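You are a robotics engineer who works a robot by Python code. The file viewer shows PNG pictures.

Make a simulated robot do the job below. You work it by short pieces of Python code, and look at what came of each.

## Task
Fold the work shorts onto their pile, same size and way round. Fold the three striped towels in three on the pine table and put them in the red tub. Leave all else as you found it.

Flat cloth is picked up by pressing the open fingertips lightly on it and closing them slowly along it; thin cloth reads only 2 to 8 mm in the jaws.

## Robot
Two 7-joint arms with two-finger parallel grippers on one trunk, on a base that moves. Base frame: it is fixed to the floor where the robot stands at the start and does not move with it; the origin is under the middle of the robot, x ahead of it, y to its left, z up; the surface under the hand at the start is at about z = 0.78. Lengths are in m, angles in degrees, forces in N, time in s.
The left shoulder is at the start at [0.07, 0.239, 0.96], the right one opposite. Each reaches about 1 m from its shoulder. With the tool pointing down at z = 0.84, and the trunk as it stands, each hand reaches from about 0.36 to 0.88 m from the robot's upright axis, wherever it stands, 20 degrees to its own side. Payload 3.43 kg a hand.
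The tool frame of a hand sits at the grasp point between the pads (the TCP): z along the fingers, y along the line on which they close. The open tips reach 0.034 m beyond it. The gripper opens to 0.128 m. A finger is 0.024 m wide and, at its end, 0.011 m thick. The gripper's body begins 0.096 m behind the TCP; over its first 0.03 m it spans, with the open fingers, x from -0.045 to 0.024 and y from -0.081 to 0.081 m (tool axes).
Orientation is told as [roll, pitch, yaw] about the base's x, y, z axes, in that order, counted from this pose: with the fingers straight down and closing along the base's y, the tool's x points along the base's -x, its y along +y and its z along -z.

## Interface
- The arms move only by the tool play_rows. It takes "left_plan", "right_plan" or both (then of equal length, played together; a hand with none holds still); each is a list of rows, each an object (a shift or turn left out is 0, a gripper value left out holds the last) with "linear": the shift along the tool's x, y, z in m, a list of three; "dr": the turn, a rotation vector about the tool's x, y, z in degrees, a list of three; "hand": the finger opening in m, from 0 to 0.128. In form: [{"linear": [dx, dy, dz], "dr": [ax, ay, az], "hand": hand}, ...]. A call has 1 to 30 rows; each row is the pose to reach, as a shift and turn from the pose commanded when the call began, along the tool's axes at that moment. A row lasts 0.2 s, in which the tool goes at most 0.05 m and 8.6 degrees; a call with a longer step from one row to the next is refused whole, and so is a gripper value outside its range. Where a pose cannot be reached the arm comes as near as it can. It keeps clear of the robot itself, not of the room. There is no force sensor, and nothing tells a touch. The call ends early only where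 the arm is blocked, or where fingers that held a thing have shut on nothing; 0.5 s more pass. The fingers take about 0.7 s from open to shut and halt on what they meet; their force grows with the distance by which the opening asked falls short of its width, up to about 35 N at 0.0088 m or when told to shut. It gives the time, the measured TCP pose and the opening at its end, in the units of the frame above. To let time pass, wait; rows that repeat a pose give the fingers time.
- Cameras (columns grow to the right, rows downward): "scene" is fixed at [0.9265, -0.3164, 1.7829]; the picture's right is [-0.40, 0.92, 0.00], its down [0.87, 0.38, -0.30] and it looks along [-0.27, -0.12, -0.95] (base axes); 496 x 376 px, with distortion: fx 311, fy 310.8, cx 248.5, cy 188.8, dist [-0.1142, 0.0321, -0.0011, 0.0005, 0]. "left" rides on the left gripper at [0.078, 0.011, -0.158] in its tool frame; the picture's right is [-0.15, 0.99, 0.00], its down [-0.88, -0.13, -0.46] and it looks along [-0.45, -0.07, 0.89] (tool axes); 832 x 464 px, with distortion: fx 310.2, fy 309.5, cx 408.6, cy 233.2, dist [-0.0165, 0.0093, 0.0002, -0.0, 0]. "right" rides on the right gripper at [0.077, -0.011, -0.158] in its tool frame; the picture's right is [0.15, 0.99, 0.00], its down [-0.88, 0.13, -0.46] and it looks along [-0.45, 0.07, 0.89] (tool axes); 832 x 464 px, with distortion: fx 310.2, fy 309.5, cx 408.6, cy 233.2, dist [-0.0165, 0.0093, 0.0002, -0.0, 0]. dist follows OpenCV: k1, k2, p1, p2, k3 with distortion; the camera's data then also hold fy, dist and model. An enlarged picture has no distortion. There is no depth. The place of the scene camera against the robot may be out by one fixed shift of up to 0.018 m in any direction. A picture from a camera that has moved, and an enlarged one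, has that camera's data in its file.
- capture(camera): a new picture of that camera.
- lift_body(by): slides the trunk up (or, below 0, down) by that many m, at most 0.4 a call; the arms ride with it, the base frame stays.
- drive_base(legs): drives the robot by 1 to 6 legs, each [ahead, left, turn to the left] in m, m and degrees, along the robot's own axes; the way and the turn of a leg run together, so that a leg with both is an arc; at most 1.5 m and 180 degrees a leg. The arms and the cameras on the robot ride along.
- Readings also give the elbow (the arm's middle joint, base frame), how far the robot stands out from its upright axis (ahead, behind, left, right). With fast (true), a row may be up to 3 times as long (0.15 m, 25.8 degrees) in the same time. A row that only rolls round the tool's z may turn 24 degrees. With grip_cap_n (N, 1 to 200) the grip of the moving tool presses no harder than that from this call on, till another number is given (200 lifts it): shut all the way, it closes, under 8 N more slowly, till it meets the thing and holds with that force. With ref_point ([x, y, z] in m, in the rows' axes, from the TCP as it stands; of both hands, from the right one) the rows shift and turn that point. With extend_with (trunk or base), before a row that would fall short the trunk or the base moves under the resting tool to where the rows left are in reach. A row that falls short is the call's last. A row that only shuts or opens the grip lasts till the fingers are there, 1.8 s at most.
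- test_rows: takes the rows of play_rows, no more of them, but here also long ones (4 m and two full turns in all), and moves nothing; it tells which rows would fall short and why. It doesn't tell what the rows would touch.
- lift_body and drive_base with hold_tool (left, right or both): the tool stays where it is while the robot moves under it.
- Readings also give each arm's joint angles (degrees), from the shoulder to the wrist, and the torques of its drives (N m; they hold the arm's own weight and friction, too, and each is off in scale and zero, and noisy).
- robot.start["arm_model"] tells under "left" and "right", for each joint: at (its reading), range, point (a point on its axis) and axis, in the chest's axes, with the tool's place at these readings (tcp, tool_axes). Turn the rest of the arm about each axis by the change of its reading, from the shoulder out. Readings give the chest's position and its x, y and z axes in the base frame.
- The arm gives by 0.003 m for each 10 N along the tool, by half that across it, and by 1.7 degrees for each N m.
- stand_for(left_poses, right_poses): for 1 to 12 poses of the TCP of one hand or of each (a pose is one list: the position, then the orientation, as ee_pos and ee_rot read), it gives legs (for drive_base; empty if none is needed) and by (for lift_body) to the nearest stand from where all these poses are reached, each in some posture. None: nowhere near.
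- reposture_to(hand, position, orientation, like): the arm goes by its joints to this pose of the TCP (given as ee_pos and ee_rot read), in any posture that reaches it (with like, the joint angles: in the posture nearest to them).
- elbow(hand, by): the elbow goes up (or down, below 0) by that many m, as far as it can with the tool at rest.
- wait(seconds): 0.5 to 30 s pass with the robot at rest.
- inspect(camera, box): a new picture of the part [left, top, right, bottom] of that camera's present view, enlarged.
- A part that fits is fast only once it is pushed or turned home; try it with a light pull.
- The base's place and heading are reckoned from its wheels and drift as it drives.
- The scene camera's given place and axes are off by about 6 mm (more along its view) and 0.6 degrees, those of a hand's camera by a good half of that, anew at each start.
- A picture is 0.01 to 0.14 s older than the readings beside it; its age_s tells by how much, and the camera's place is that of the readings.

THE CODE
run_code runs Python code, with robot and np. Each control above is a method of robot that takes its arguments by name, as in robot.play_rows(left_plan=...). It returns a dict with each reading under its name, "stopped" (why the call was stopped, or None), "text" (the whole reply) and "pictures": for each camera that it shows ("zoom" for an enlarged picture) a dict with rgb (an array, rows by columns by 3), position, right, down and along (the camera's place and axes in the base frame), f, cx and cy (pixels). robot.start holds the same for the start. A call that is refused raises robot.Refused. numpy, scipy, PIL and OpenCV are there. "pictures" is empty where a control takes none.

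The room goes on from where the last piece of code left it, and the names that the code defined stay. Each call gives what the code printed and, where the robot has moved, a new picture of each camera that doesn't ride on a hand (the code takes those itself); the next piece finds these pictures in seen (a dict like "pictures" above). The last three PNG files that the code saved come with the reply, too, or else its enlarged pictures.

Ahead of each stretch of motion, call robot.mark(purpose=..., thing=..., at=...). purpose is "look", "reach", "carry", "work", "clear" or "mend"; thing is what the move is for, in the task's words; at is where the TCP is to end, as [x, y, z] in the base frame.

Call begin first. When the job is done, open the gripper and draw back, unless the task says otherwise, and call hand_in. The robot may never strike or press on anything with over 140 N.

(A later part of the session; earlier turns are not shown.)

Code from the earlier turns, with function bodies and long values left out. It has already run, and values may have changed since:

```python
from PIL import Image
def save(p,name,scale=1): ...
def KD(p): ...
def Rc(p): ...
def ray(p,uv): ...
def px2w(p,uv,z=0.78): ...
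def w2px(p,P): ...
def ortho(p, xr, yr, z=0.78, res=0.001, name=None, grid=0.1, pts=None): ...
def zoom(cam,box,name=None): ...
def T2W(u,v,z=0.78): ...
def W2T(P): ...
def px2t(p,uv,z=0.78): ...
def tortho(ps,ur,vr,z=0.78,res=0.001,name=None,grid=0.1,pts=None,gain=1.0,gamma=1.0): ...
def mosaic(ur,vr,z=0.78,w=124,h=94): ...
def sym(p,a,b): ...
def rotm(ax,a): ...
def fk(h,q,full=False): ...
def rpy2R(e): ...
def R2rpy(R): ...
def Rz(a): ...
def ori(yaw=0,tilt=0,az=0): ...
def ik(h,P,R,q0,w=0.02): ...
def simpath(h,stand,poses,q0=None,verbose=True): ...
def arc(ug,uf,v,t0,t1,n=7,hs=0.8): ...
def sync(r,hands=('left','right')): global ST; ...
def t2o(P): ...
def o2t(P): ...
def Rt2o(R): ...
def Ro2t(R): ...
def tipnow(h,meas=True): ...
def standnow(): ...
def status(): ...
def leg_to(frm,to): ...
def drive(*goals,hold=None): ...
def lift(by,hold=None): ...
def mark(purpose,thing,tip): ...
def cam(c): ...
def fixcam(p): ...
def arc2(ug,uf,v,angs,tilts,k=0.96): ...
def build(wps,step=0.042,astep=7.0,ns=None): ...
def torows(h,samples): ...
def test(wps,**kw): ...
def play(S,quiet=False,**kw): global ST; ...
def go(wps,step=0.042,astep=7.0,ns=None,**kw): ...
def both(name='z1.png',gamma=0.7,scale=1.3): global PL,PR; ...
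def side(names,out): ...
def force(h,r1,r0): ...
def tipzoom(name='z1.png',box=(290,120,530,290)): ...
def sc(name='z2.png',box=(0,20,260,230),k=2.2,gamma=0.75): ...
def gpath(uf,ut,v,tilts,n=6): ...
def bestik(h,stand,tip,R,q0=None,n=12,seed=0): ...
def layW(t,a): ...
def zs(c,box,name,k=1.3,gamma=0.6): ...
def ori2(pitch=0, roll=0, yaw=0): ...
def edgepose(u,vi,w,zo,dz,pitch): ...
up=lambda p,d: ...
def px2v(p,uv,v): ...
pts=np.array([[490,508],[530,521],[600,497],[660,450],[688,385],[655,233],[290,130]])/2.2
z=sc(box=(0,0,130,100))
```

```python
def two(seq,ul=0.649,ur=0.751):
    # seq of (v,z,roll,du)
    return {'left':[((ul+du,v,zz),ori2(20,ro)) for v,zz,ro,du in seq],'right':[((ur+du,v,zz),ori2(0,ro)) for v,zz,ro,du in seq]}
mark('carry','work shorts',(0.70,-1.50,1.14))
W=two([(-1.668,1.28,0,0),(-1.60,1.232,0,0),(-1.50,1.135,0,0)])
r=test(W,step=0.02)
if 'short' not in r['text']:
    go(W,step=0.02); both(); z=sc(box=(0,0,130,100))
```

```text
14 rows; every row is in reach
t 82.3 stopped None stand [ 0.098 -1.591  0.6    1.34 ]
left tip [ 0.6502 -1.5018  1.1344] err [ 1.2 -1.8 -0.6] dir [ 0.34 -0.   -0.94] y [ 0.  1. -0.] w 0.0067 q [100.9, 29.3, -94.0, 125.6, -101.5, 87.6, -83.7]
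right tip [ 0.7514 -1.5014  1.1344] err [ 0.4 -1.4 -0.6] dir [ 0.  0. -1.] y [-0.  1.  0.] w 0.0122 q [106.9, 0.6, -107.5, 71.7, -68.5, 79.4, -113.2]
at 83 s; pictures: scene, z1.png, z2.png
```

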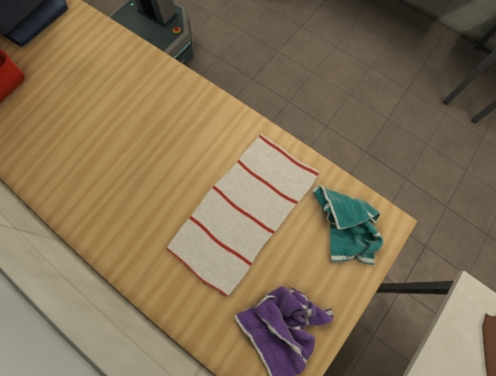

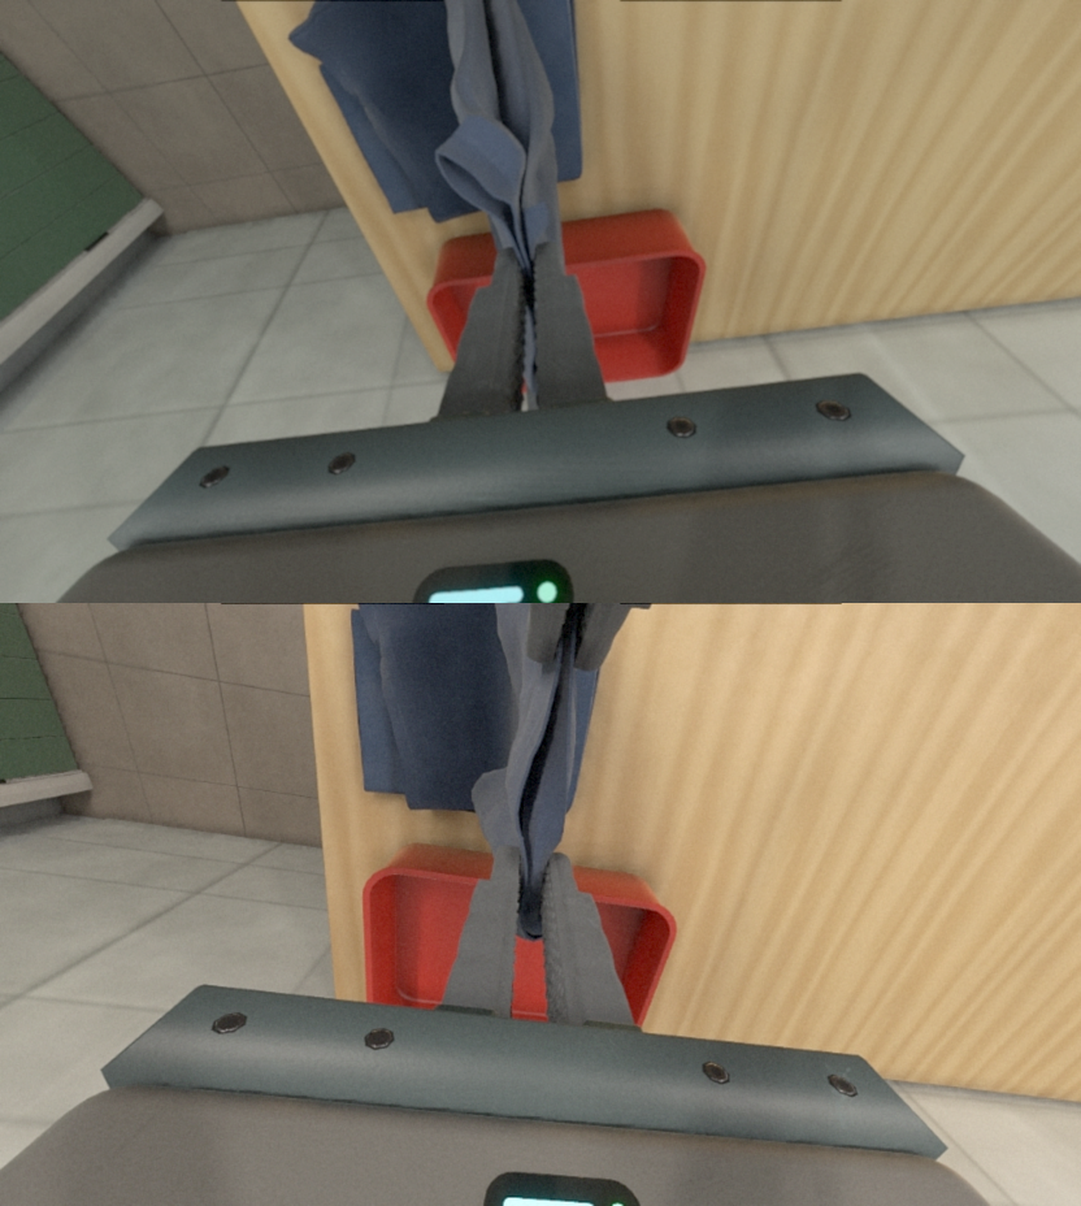

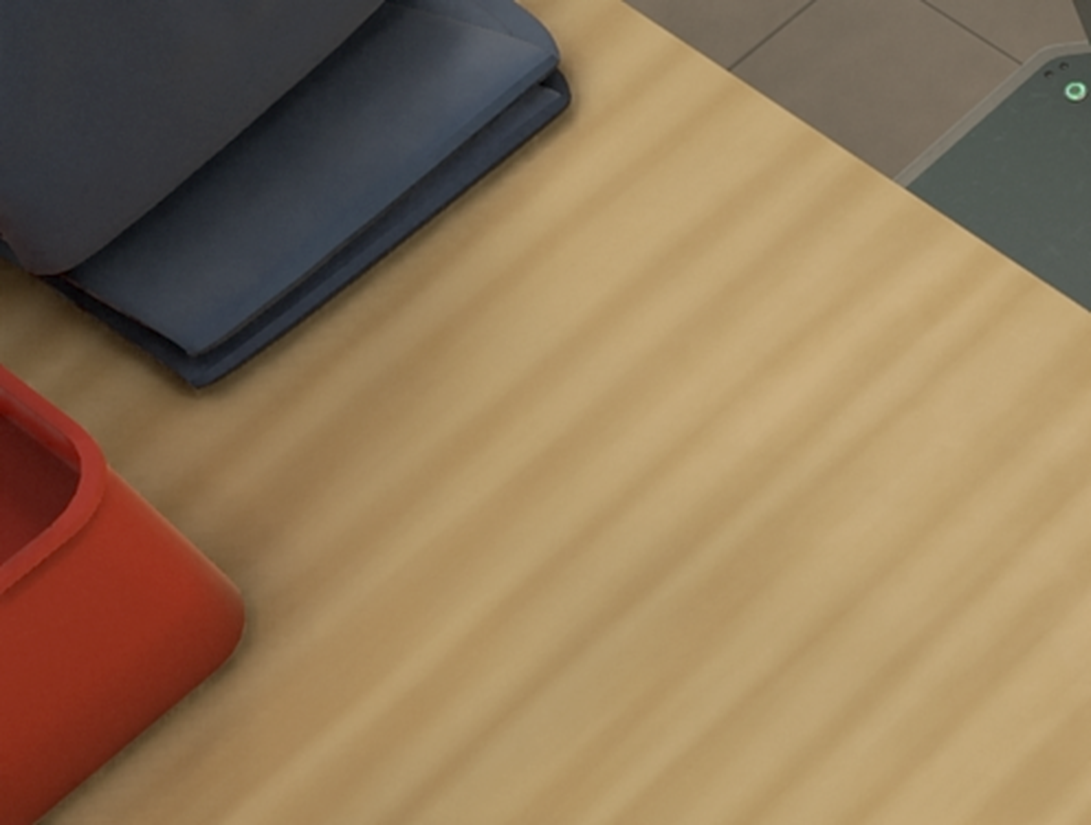

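```python
def o2(ur,vr,zz,res=0.0007,name='o1.png',gamma=0.55):
    tortho(PL,ur,vr,z=zz,res=res,name='a.png',gamma=gamma,grid=0.05); tortho(PR,ur,vr,z=zz,res=res,name='b.png',gamma=gamma,grid=0.05); side(['a.png','b.png'],name)
o2((0.45,0.9),(-1.8,-1.35),0.81)
_=zs('left',(200,0,470,190),'z1.png'); _=zs('right',(240,0,500,190),'z2.png'); Image.open('o1.png').save('o1.png')
```

```text
at 83 s; pictures: z1.png, z2.png, o1.png
```

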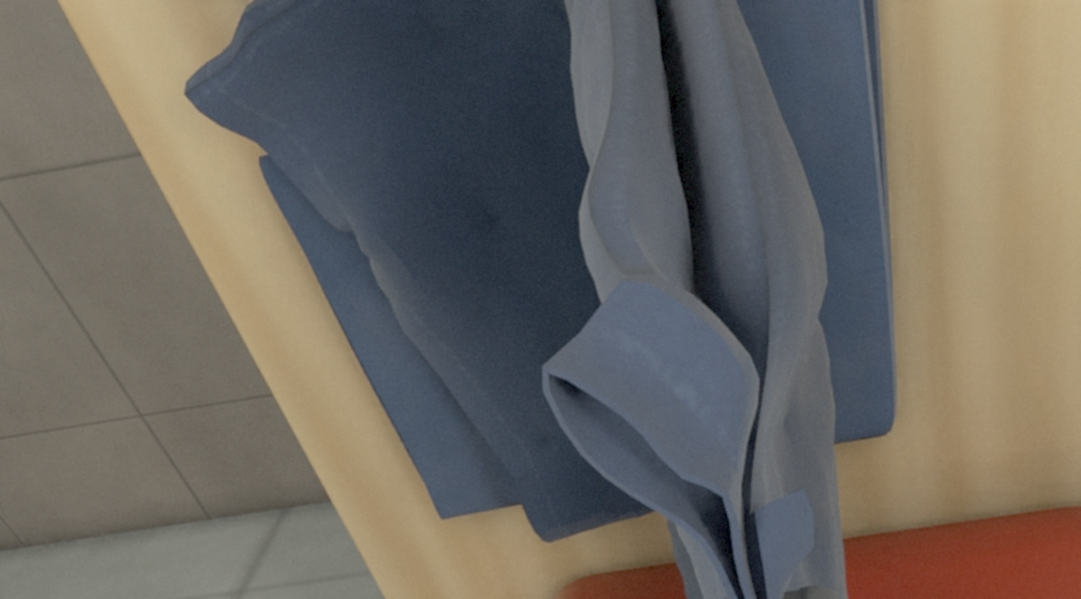

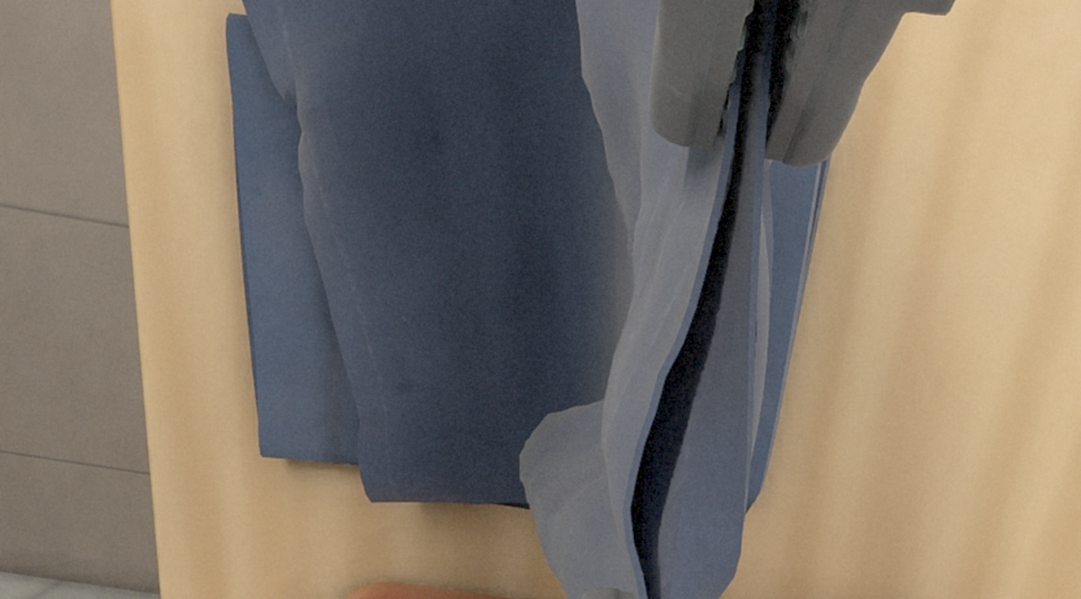

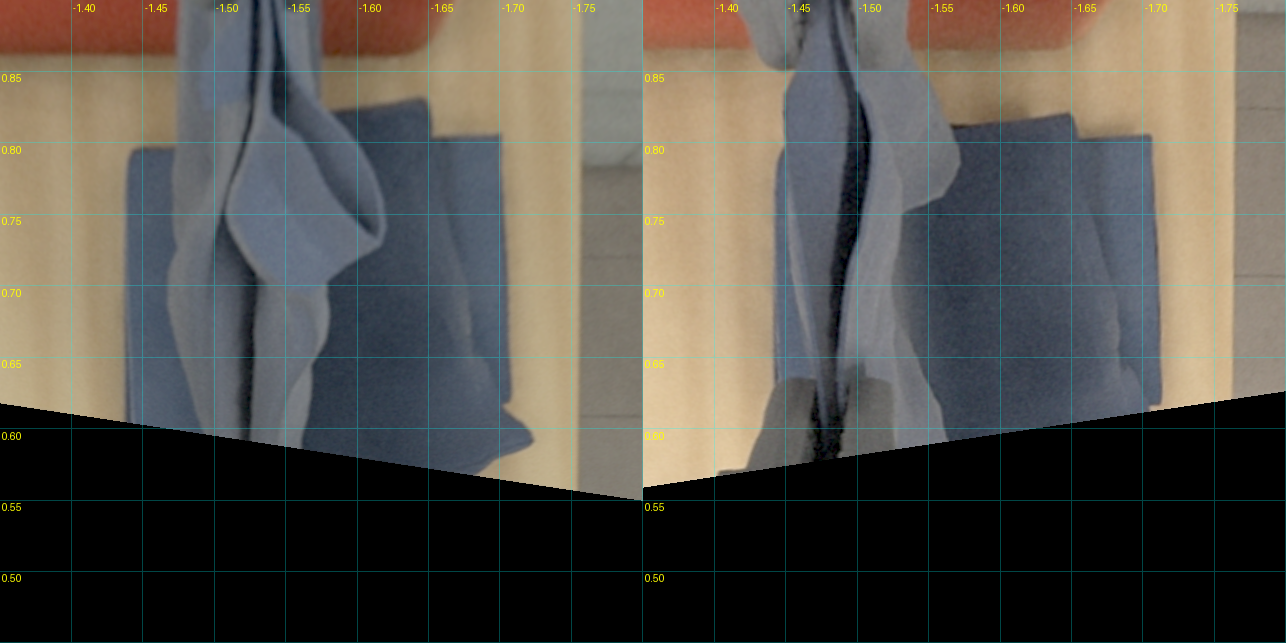

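```python
mark('carry','work shorts',(0.685,-1.385,1.05))
W=two([(-1.435,1.10,0,-0.012),(-1.375,1.05,0,-0.018)])
r=test(W,step=0.02)
if 'short' not in r['text']:
    go(W,step=0.02); both(); z=sc(box=(0,0,130,100)); o2((0.45,0.9),(-1.8,-1.35),0.81); both(); z=sc(box=(0,0,130,100))
```

```text
8 rows; every row is in reach
t 84.8 stopped None stand [ 0.098 -1.591  0.5    1.339]
left tip [ 0.6326 -1.3769  1.0495] err [ 1.6 -1.9 -0.5] dir [ 0.34 -0.   -0.94] y [ 0.  1. -0.] w 0.0067 q [93.6, 48.1, -100.9, 134.0, -114.3, 81.3, -91.8]
right tip [ 0.7338 -1.3755  1.0501] err [ 0.8 -0.5  0.1] dir [ 0.  0. -1.] y [-0.  1.  0.] w 0.0122 q [97.9, -16.6, -108.9, 53.5, -71.3, 77.5, -112.8]
at 85 s; pictures: scene, o1.png, z1.png, z2.png
```

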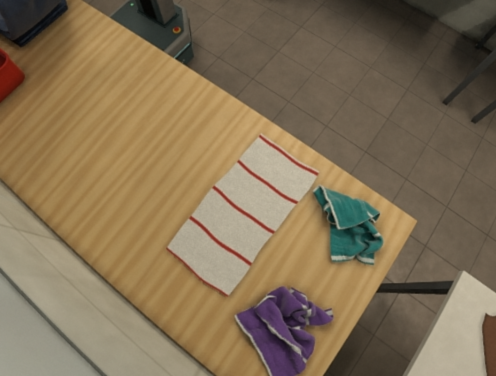

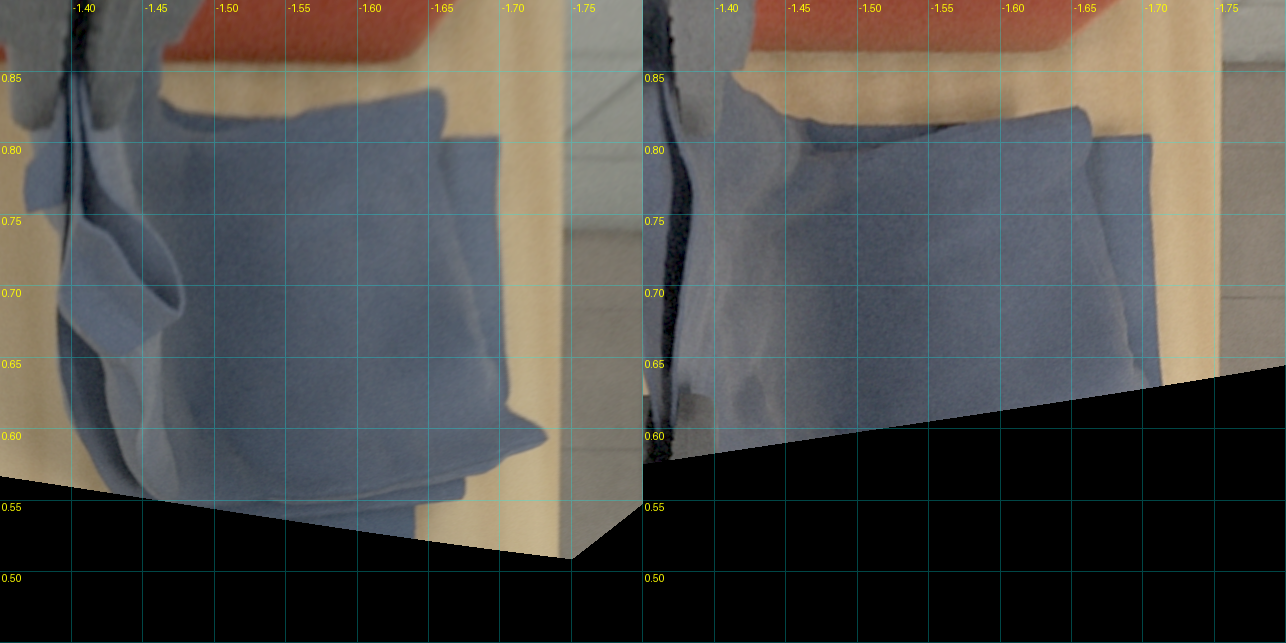

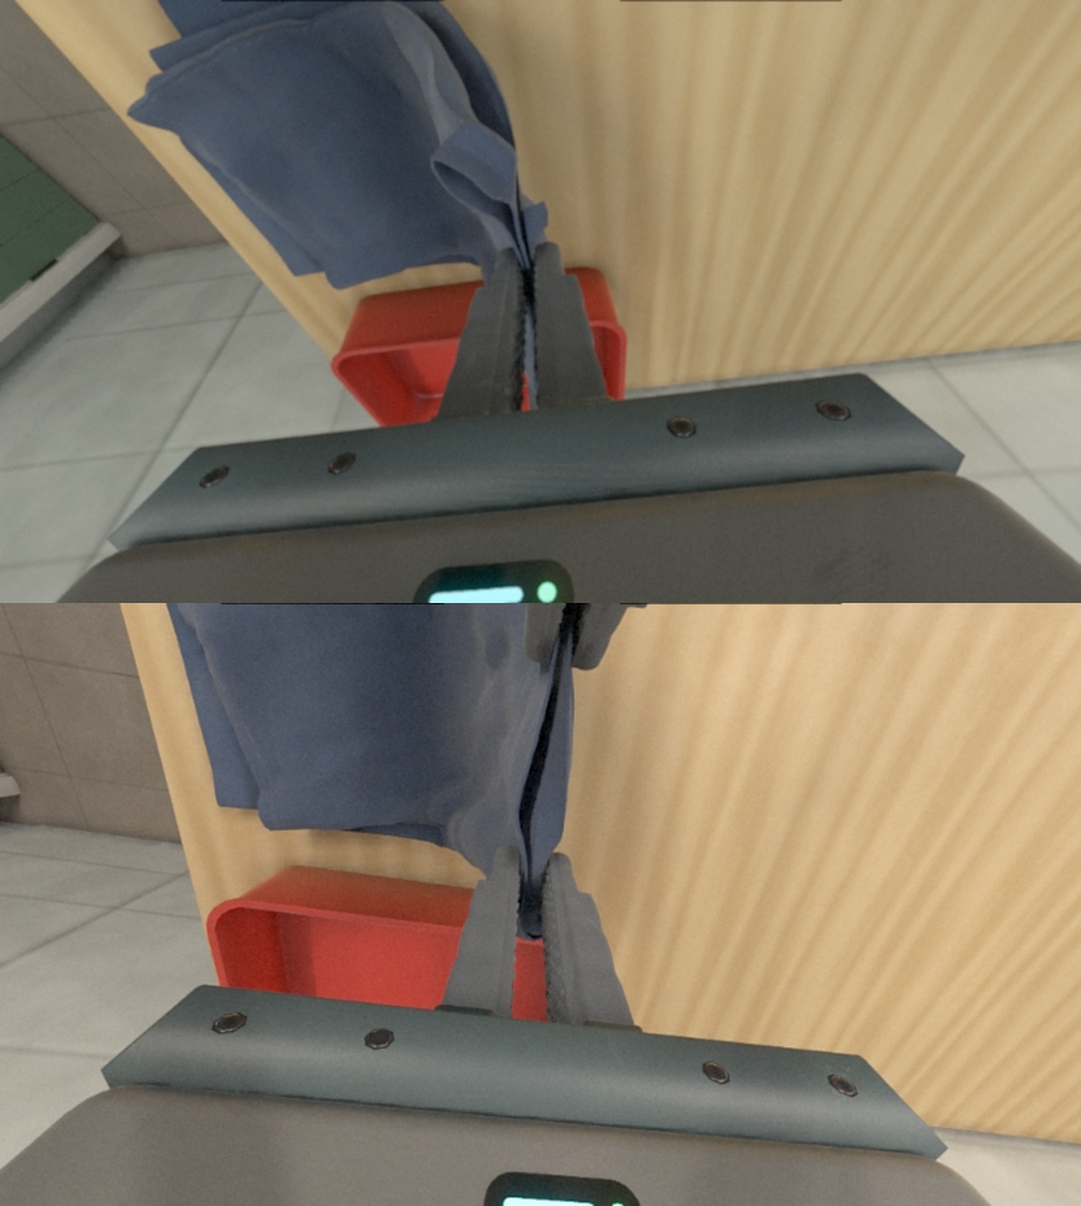

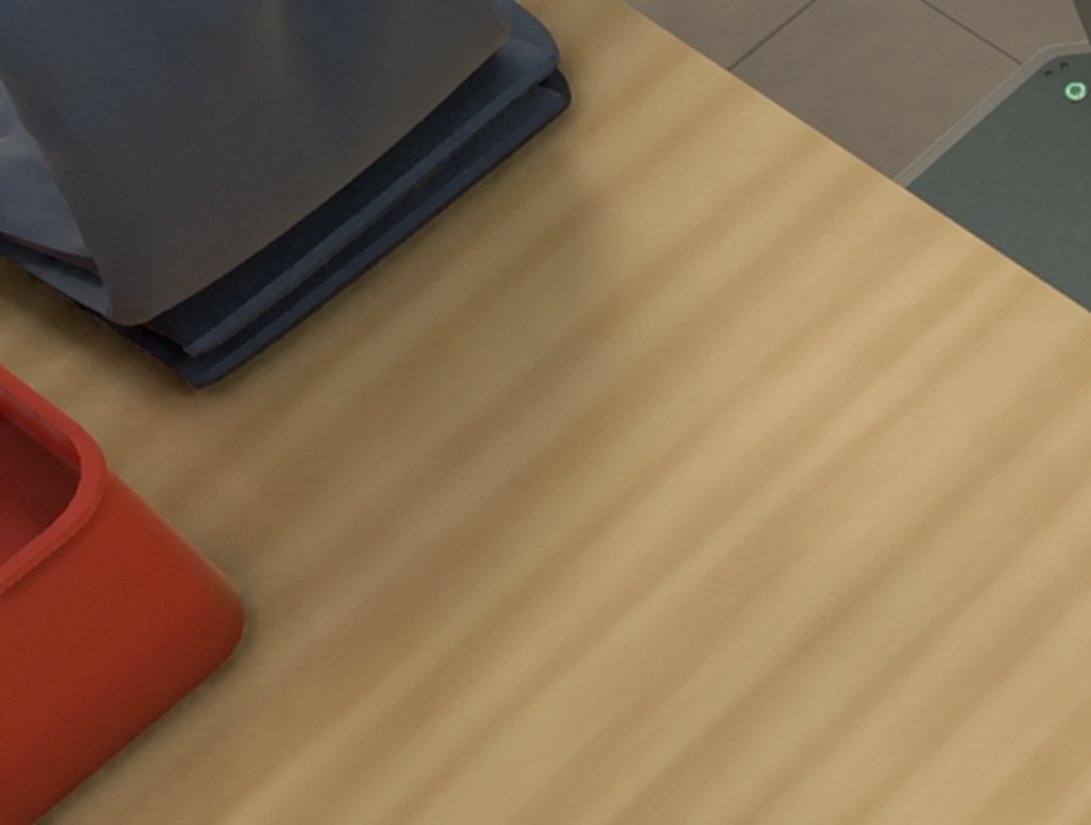

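```python
W=two([(-1.345,1.05,-3,-0.042),(-1.318,1.052,-5,-0.06)])
r=test(W,step=0.02)
if 'short' not in r['text']:
    mark('carry','work shorts',(0.64,-1.318,1.05))
    go(W,step=0.02); both(); o2((0.45,0.9),(-1.8,-1.35),0.815); both(); z=sc(box=(0,0,130,100))
```

```text
4 rows; right hand would fall short: row 3, 4 (row 3: joint 2 at its end (1 is at the shoulder); short by 0.004 m and 0.0 degrees; no clear posture reaches the last pose from here; it does with the base 0.0 m ahead and 0.1 to the left; it does with the tool turned by [15.0, -4.0, 0.0] degrees about the base axes; with extend_with the robot looks for a place from which the rows are in reach)
at 85 s; pictures: scene
```

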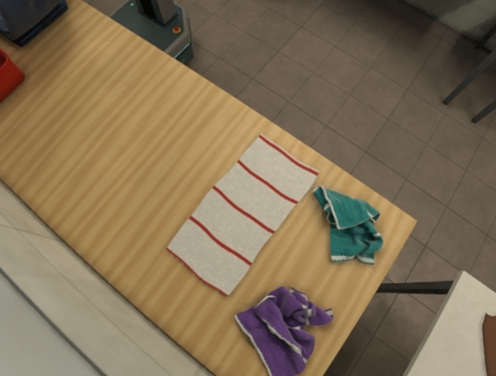

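```python
W=two([(-1.345,1.05,6,-0.042),(-1.318,1.052,12,-0.06)])
r=test(W,step=0.02)
if 'short' not in r['text']:
    mark('carry','work shorts',(0.64,-1.318,1.05))
    go(W,step=0.02); both(); o2((0.45,0.9),(-1.8,-1.35),0.815); both(); z=sc(box=(0,0,130,100))
```

```text
4 rows; every row is in reach
t 86.4 stopped None stand [ 0.098 -1.591  0.5    1.341]
left tip [ 0.5905 -1.3189  1.051 ] err [ 1.5 -0.9 -1. ] dir [ 0.34  0.2  -0.92] y [0.   0.98 0.21] w 0.0065 q [95.3, 49.3, -104.9, 141.1, -116.0, 93.0, -89.5]
right tip [ 0.6919 -1.3186  1.0517] err [ 0.9 -0.6 -0.3] dir [ 0.    0.21 -0.98] y [-0.    0.98  0.21] w 0.012 q [97.9, -14.1, -106.7, 64.6, -71.9, 65.0, -104.8]
at 87 s; pictures: scene, o1.png, z1.png, z2.png
```

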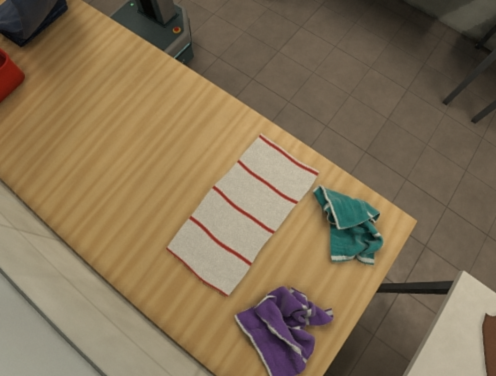

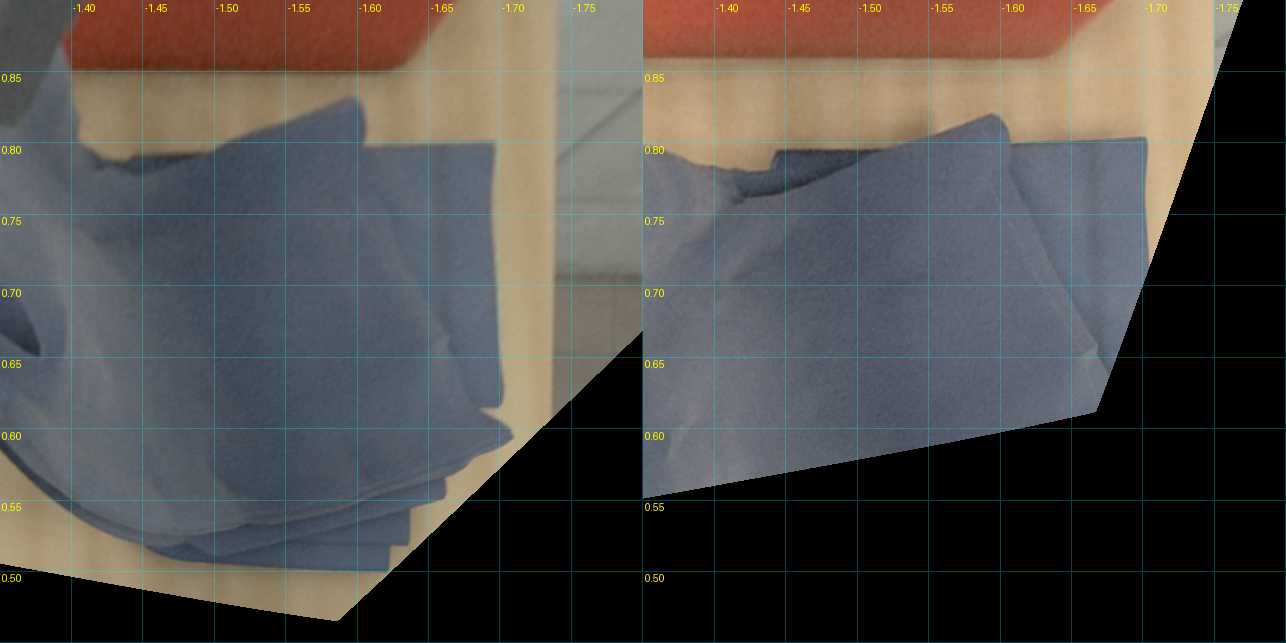

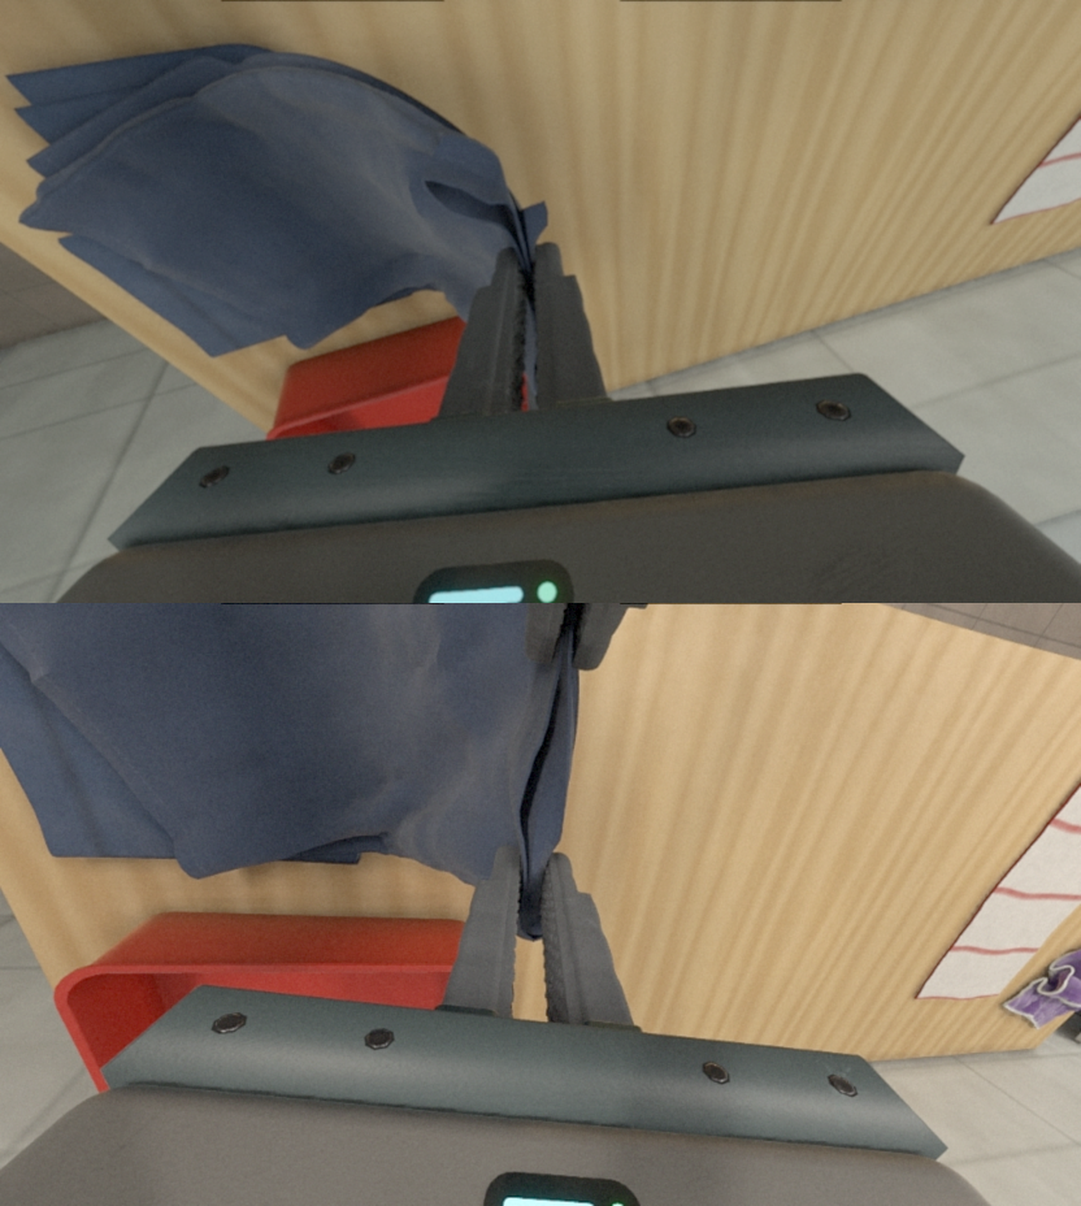

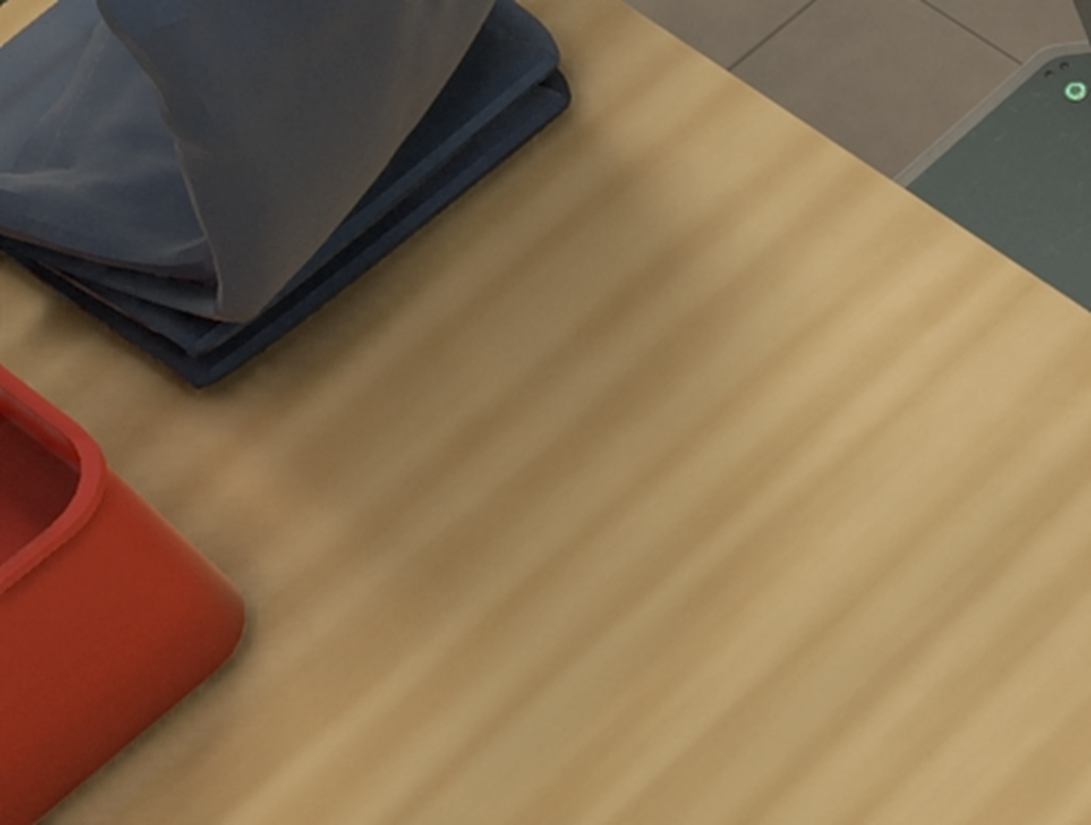

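```python
def two2(seq):
    # (v,z,roll,uc,yaw,dz): uc centre of the two pinches; yaw>0 turns the near hand to the left; dz raises the near hand
    L=[];Rr=[]
    for v,zz,ro,uc,ya,dz in seq:
        d=Rz(-ya)@np.array([0.051,0,0]); c=np.array([uc,v,zz])
        L.append((c-d+[0,0,dz/2],ori2(20,ro,-ya))); Rr.append((c+d-[0,0,dz/2],ori2(0,ro,-ya)))
    return {'left':L,'right':Rr}
W=two2([(-1.44,1.11,6,0.665,3,0.002),(-1.56,1.225,2,0.672,8,0.006),(-1.645,1.30,0,0.672,10,0.008)])
print(W['left'][-1][0],W['right'][-1][0])
r=test(W,step=0.028)
if 'short' not in r['text']:
    mark('mend','work shorts',(0.672,-1.645,1.30))
    go(W,step=0.028); both(); z=sc(box=(0,0,130,100))
```

```text
[ 0.6217748  -1.63614394  1.304     ] [ 0.7222252  -1.65385606  1.296     ]
15 rows; every row is in reach
t 91.3 stopped None stand [ 0.098 -1.591  0.5    1.341]
left tip [ 0.6227 -1.638   1.303 ] err [ 0.9 -1.9 -1. ] dir [ 0.33 -0.05 -0.94] y [0.17 0.99 0.  ] w 0.0065 q [114.3, 12.0, -81.5, 109.7, -83.2, 94.1, -91.3]
right tip [ 0.7225 -1.6561  1.2959] err [ 0.2 -2.3 -0.1] dir [ 0.  0. -1.] y [0.17 0.98 0.  ] w 0.0122 q [121.5, 19.7, -104.3, 84.6, -60.6, 90.1, -108.3]
at 94 s; pictures: scene, z1.png, z2.png
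```

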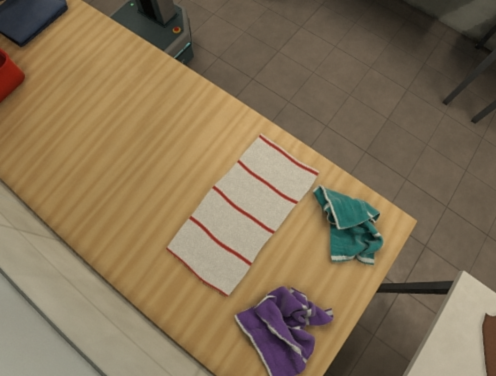

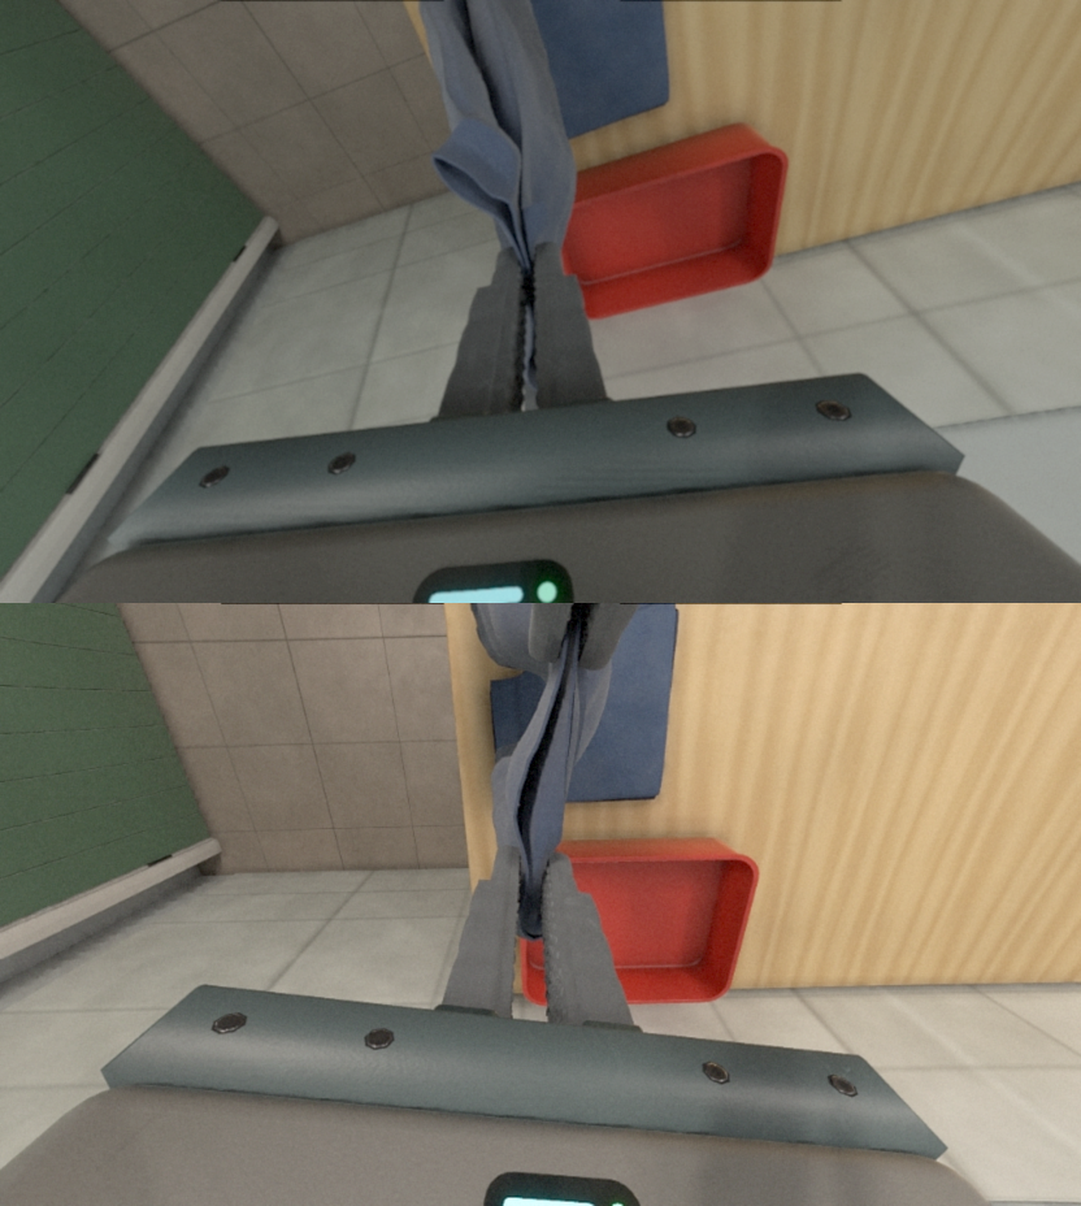

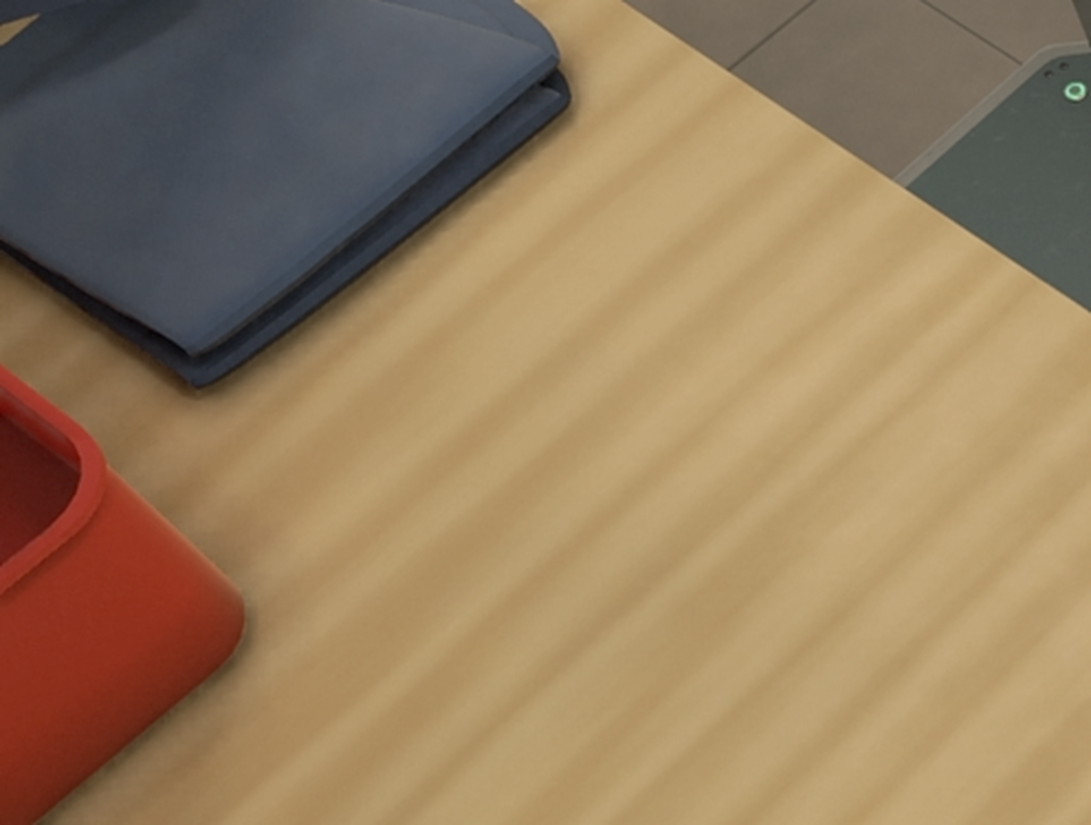

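```python
W=two2([(-1.637,1.278,0,0.673,10,0.008),(-1.578,1.232,0,0.682,10,0.008),(-1.485,1.135,0,0.698,10,0.008),(-1.41,1.06,3,0.71,9,0.006)])
r=test(W,step=0.02)
if 'short' not in r['text']:
    mark('carry','work shorts',(0.71,-1.41,1.06))
    go(W,step=0.02); both(); o2((0.45,0.9),(-1.8,-1.35),0.815); both(); z=sc(box=(0,0,130,100))
```

```text
17 rows; every row is in reach
t 100.4 stopped None stand [ 0.098 -1.591  0.5    1.34 ]
left tip [ 0.6611 -1.4031  1.0623] err [ 1.5 -1.  -0.7] dir [ 0.35 -0.01 -0.94] y [0.15 0.99 0.05] w 0.0065 q [93.3, 43.7, -98.1, 129.1, -112.5, 82.3, -102.0]
right tip [ 0.7608 -1.4192  1.0564] err [ 0.4 -1.2 -0.6] dir [ 0.01  0.05 -1.  ] y [0.16 0.99 0.05] w 0.0122 q [99.4, -9.8, -110.2, 58.9, -70.0, 73.6, -105.7]
at 100 s; pictures: scene, o1.png, z1.png, z2.png
```

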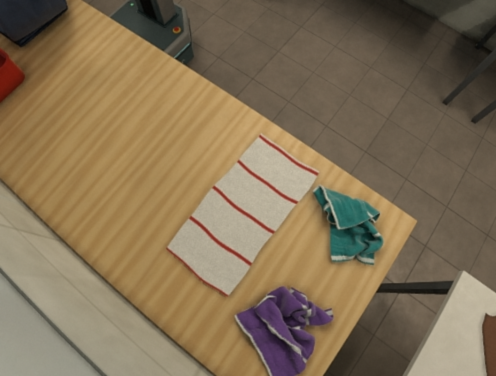

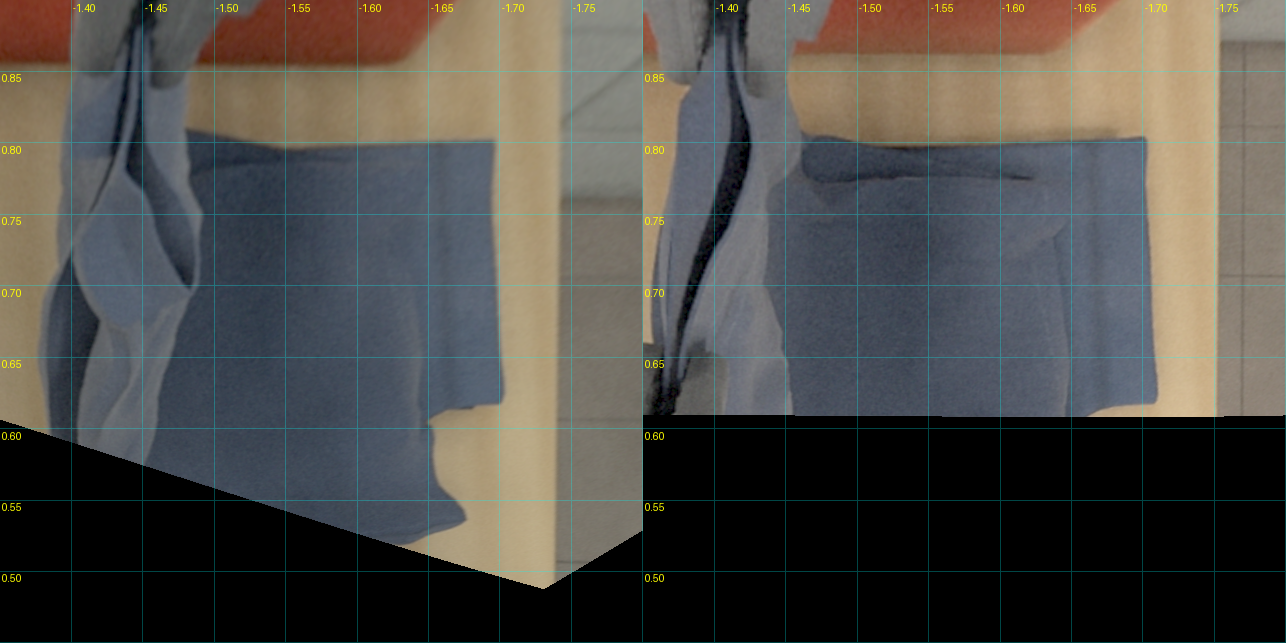

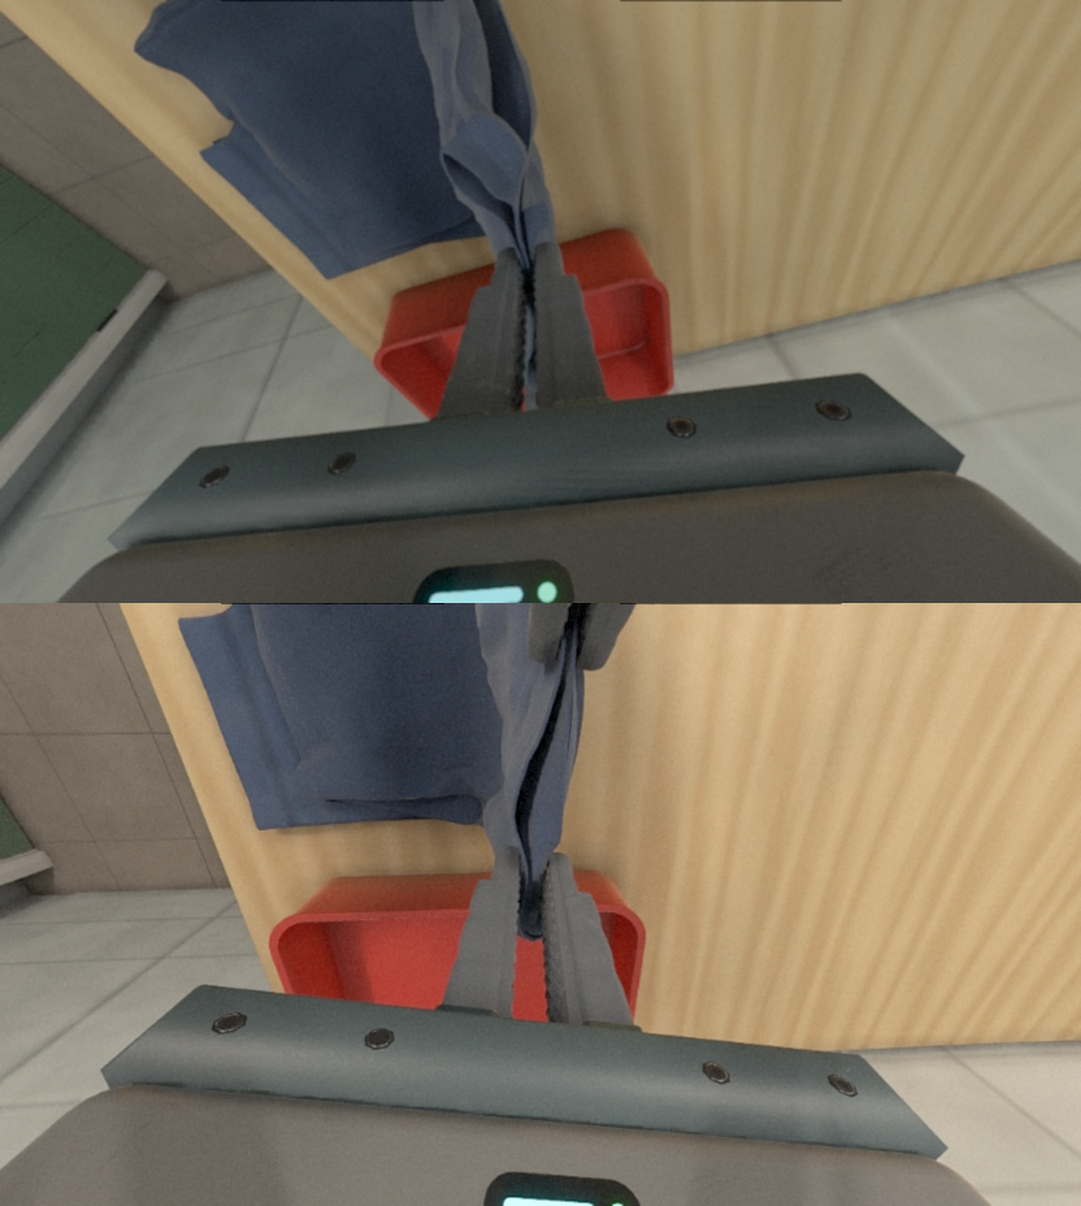

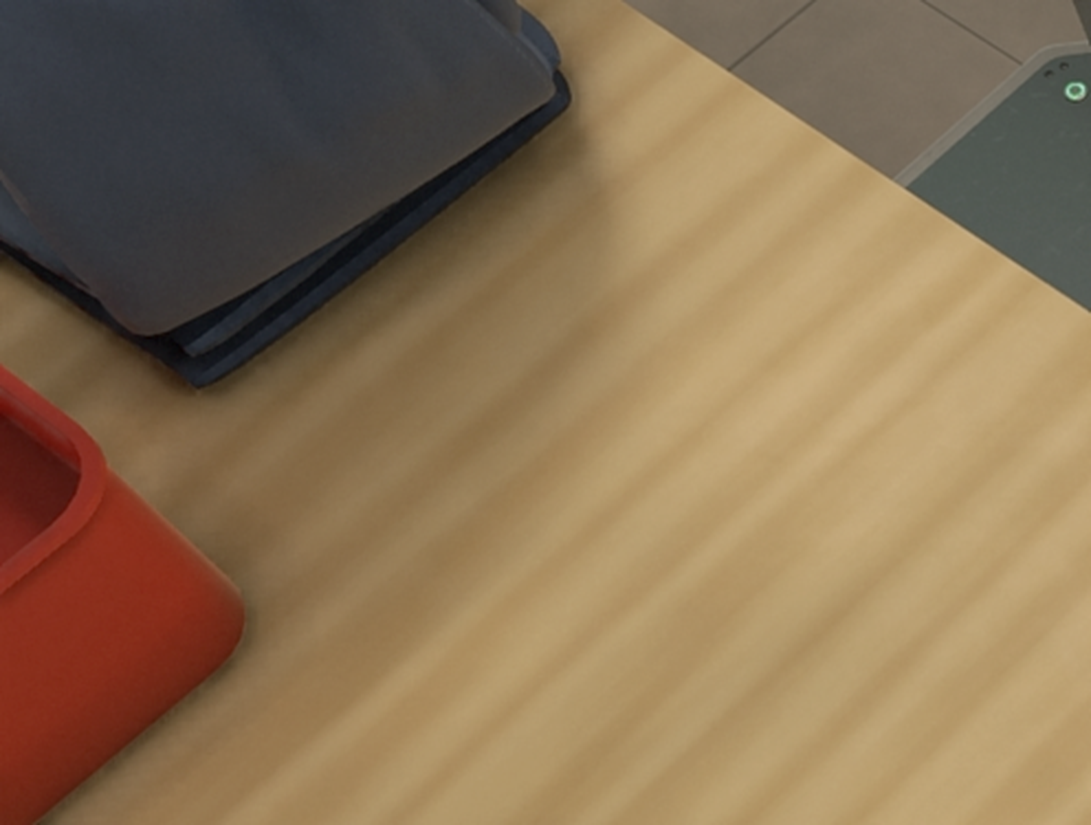

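```python
for rl,rr in [(42,50),(35,50),(28,45),(20,40)]:
    W=two2([(-1.455,1.005,10,0.712,6,0.004),(-1.555,0.915,25,0.712,2,0.0),(-1.63,0.855,36,0.712,0,0),(-1.672,0.832,40,0.712,0,0)])
    for h,pit,rm in [('left',20,rl),('right',0,rr)]:
        W[h]=[(p,ori2(pit,rm*f,-y)) for (p,_),f,y in zip(W[h],[0.25,0.62,0.9,1.0],[6,2,0,0])]
    r=test(W,step=0.022)
    if 'short' not in r['text']: break
print(rl,rr)
if 'short' not in r['text']:
    WF=W
    mark('work','work shorts',(0.712,-1.63,0.855))
    go({h:W[h][:3] for h in W},step=0.022); both(); z=sc(box=(0,0,130,100))
```

```text
18 rows; left hand would fall short: row 18 (row 18: the arm would meet the robot's body; short by 0.01 m and 1.0 degrees; the last pose is in reach with the trunk moved by -0.05 m; with extend_with the robot looks for a place from which the rows are in reach)
18 rows; every row is in reach
35 50
t 104.0 stopped None stand [ 0.098 -1.591  0.6    1.341]
left tip [ 0.662  -1.6331  0.855 ] err [ 1.  -3.1  0. ] dir [ 0.34  0.49 -0.8 ] y [-0.    0.85  0.52] w 0.0063 q [73.4, -10.6, -113.6, 79.6, -120.9, 100.2, -87.8]
right tip [ 0.763  -1.6327  0.8544] err [ 0.  -2.7 -0.6] dir [ 0.    0.71 -0.7 ] y [0.   0.7  0.71] w 0.0071 q [64.3, 31.9, -91.7, 73.4, -61.8, 43.8, -161.3]
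at 104 s; pictures: scene, z1.png, z2.png
```

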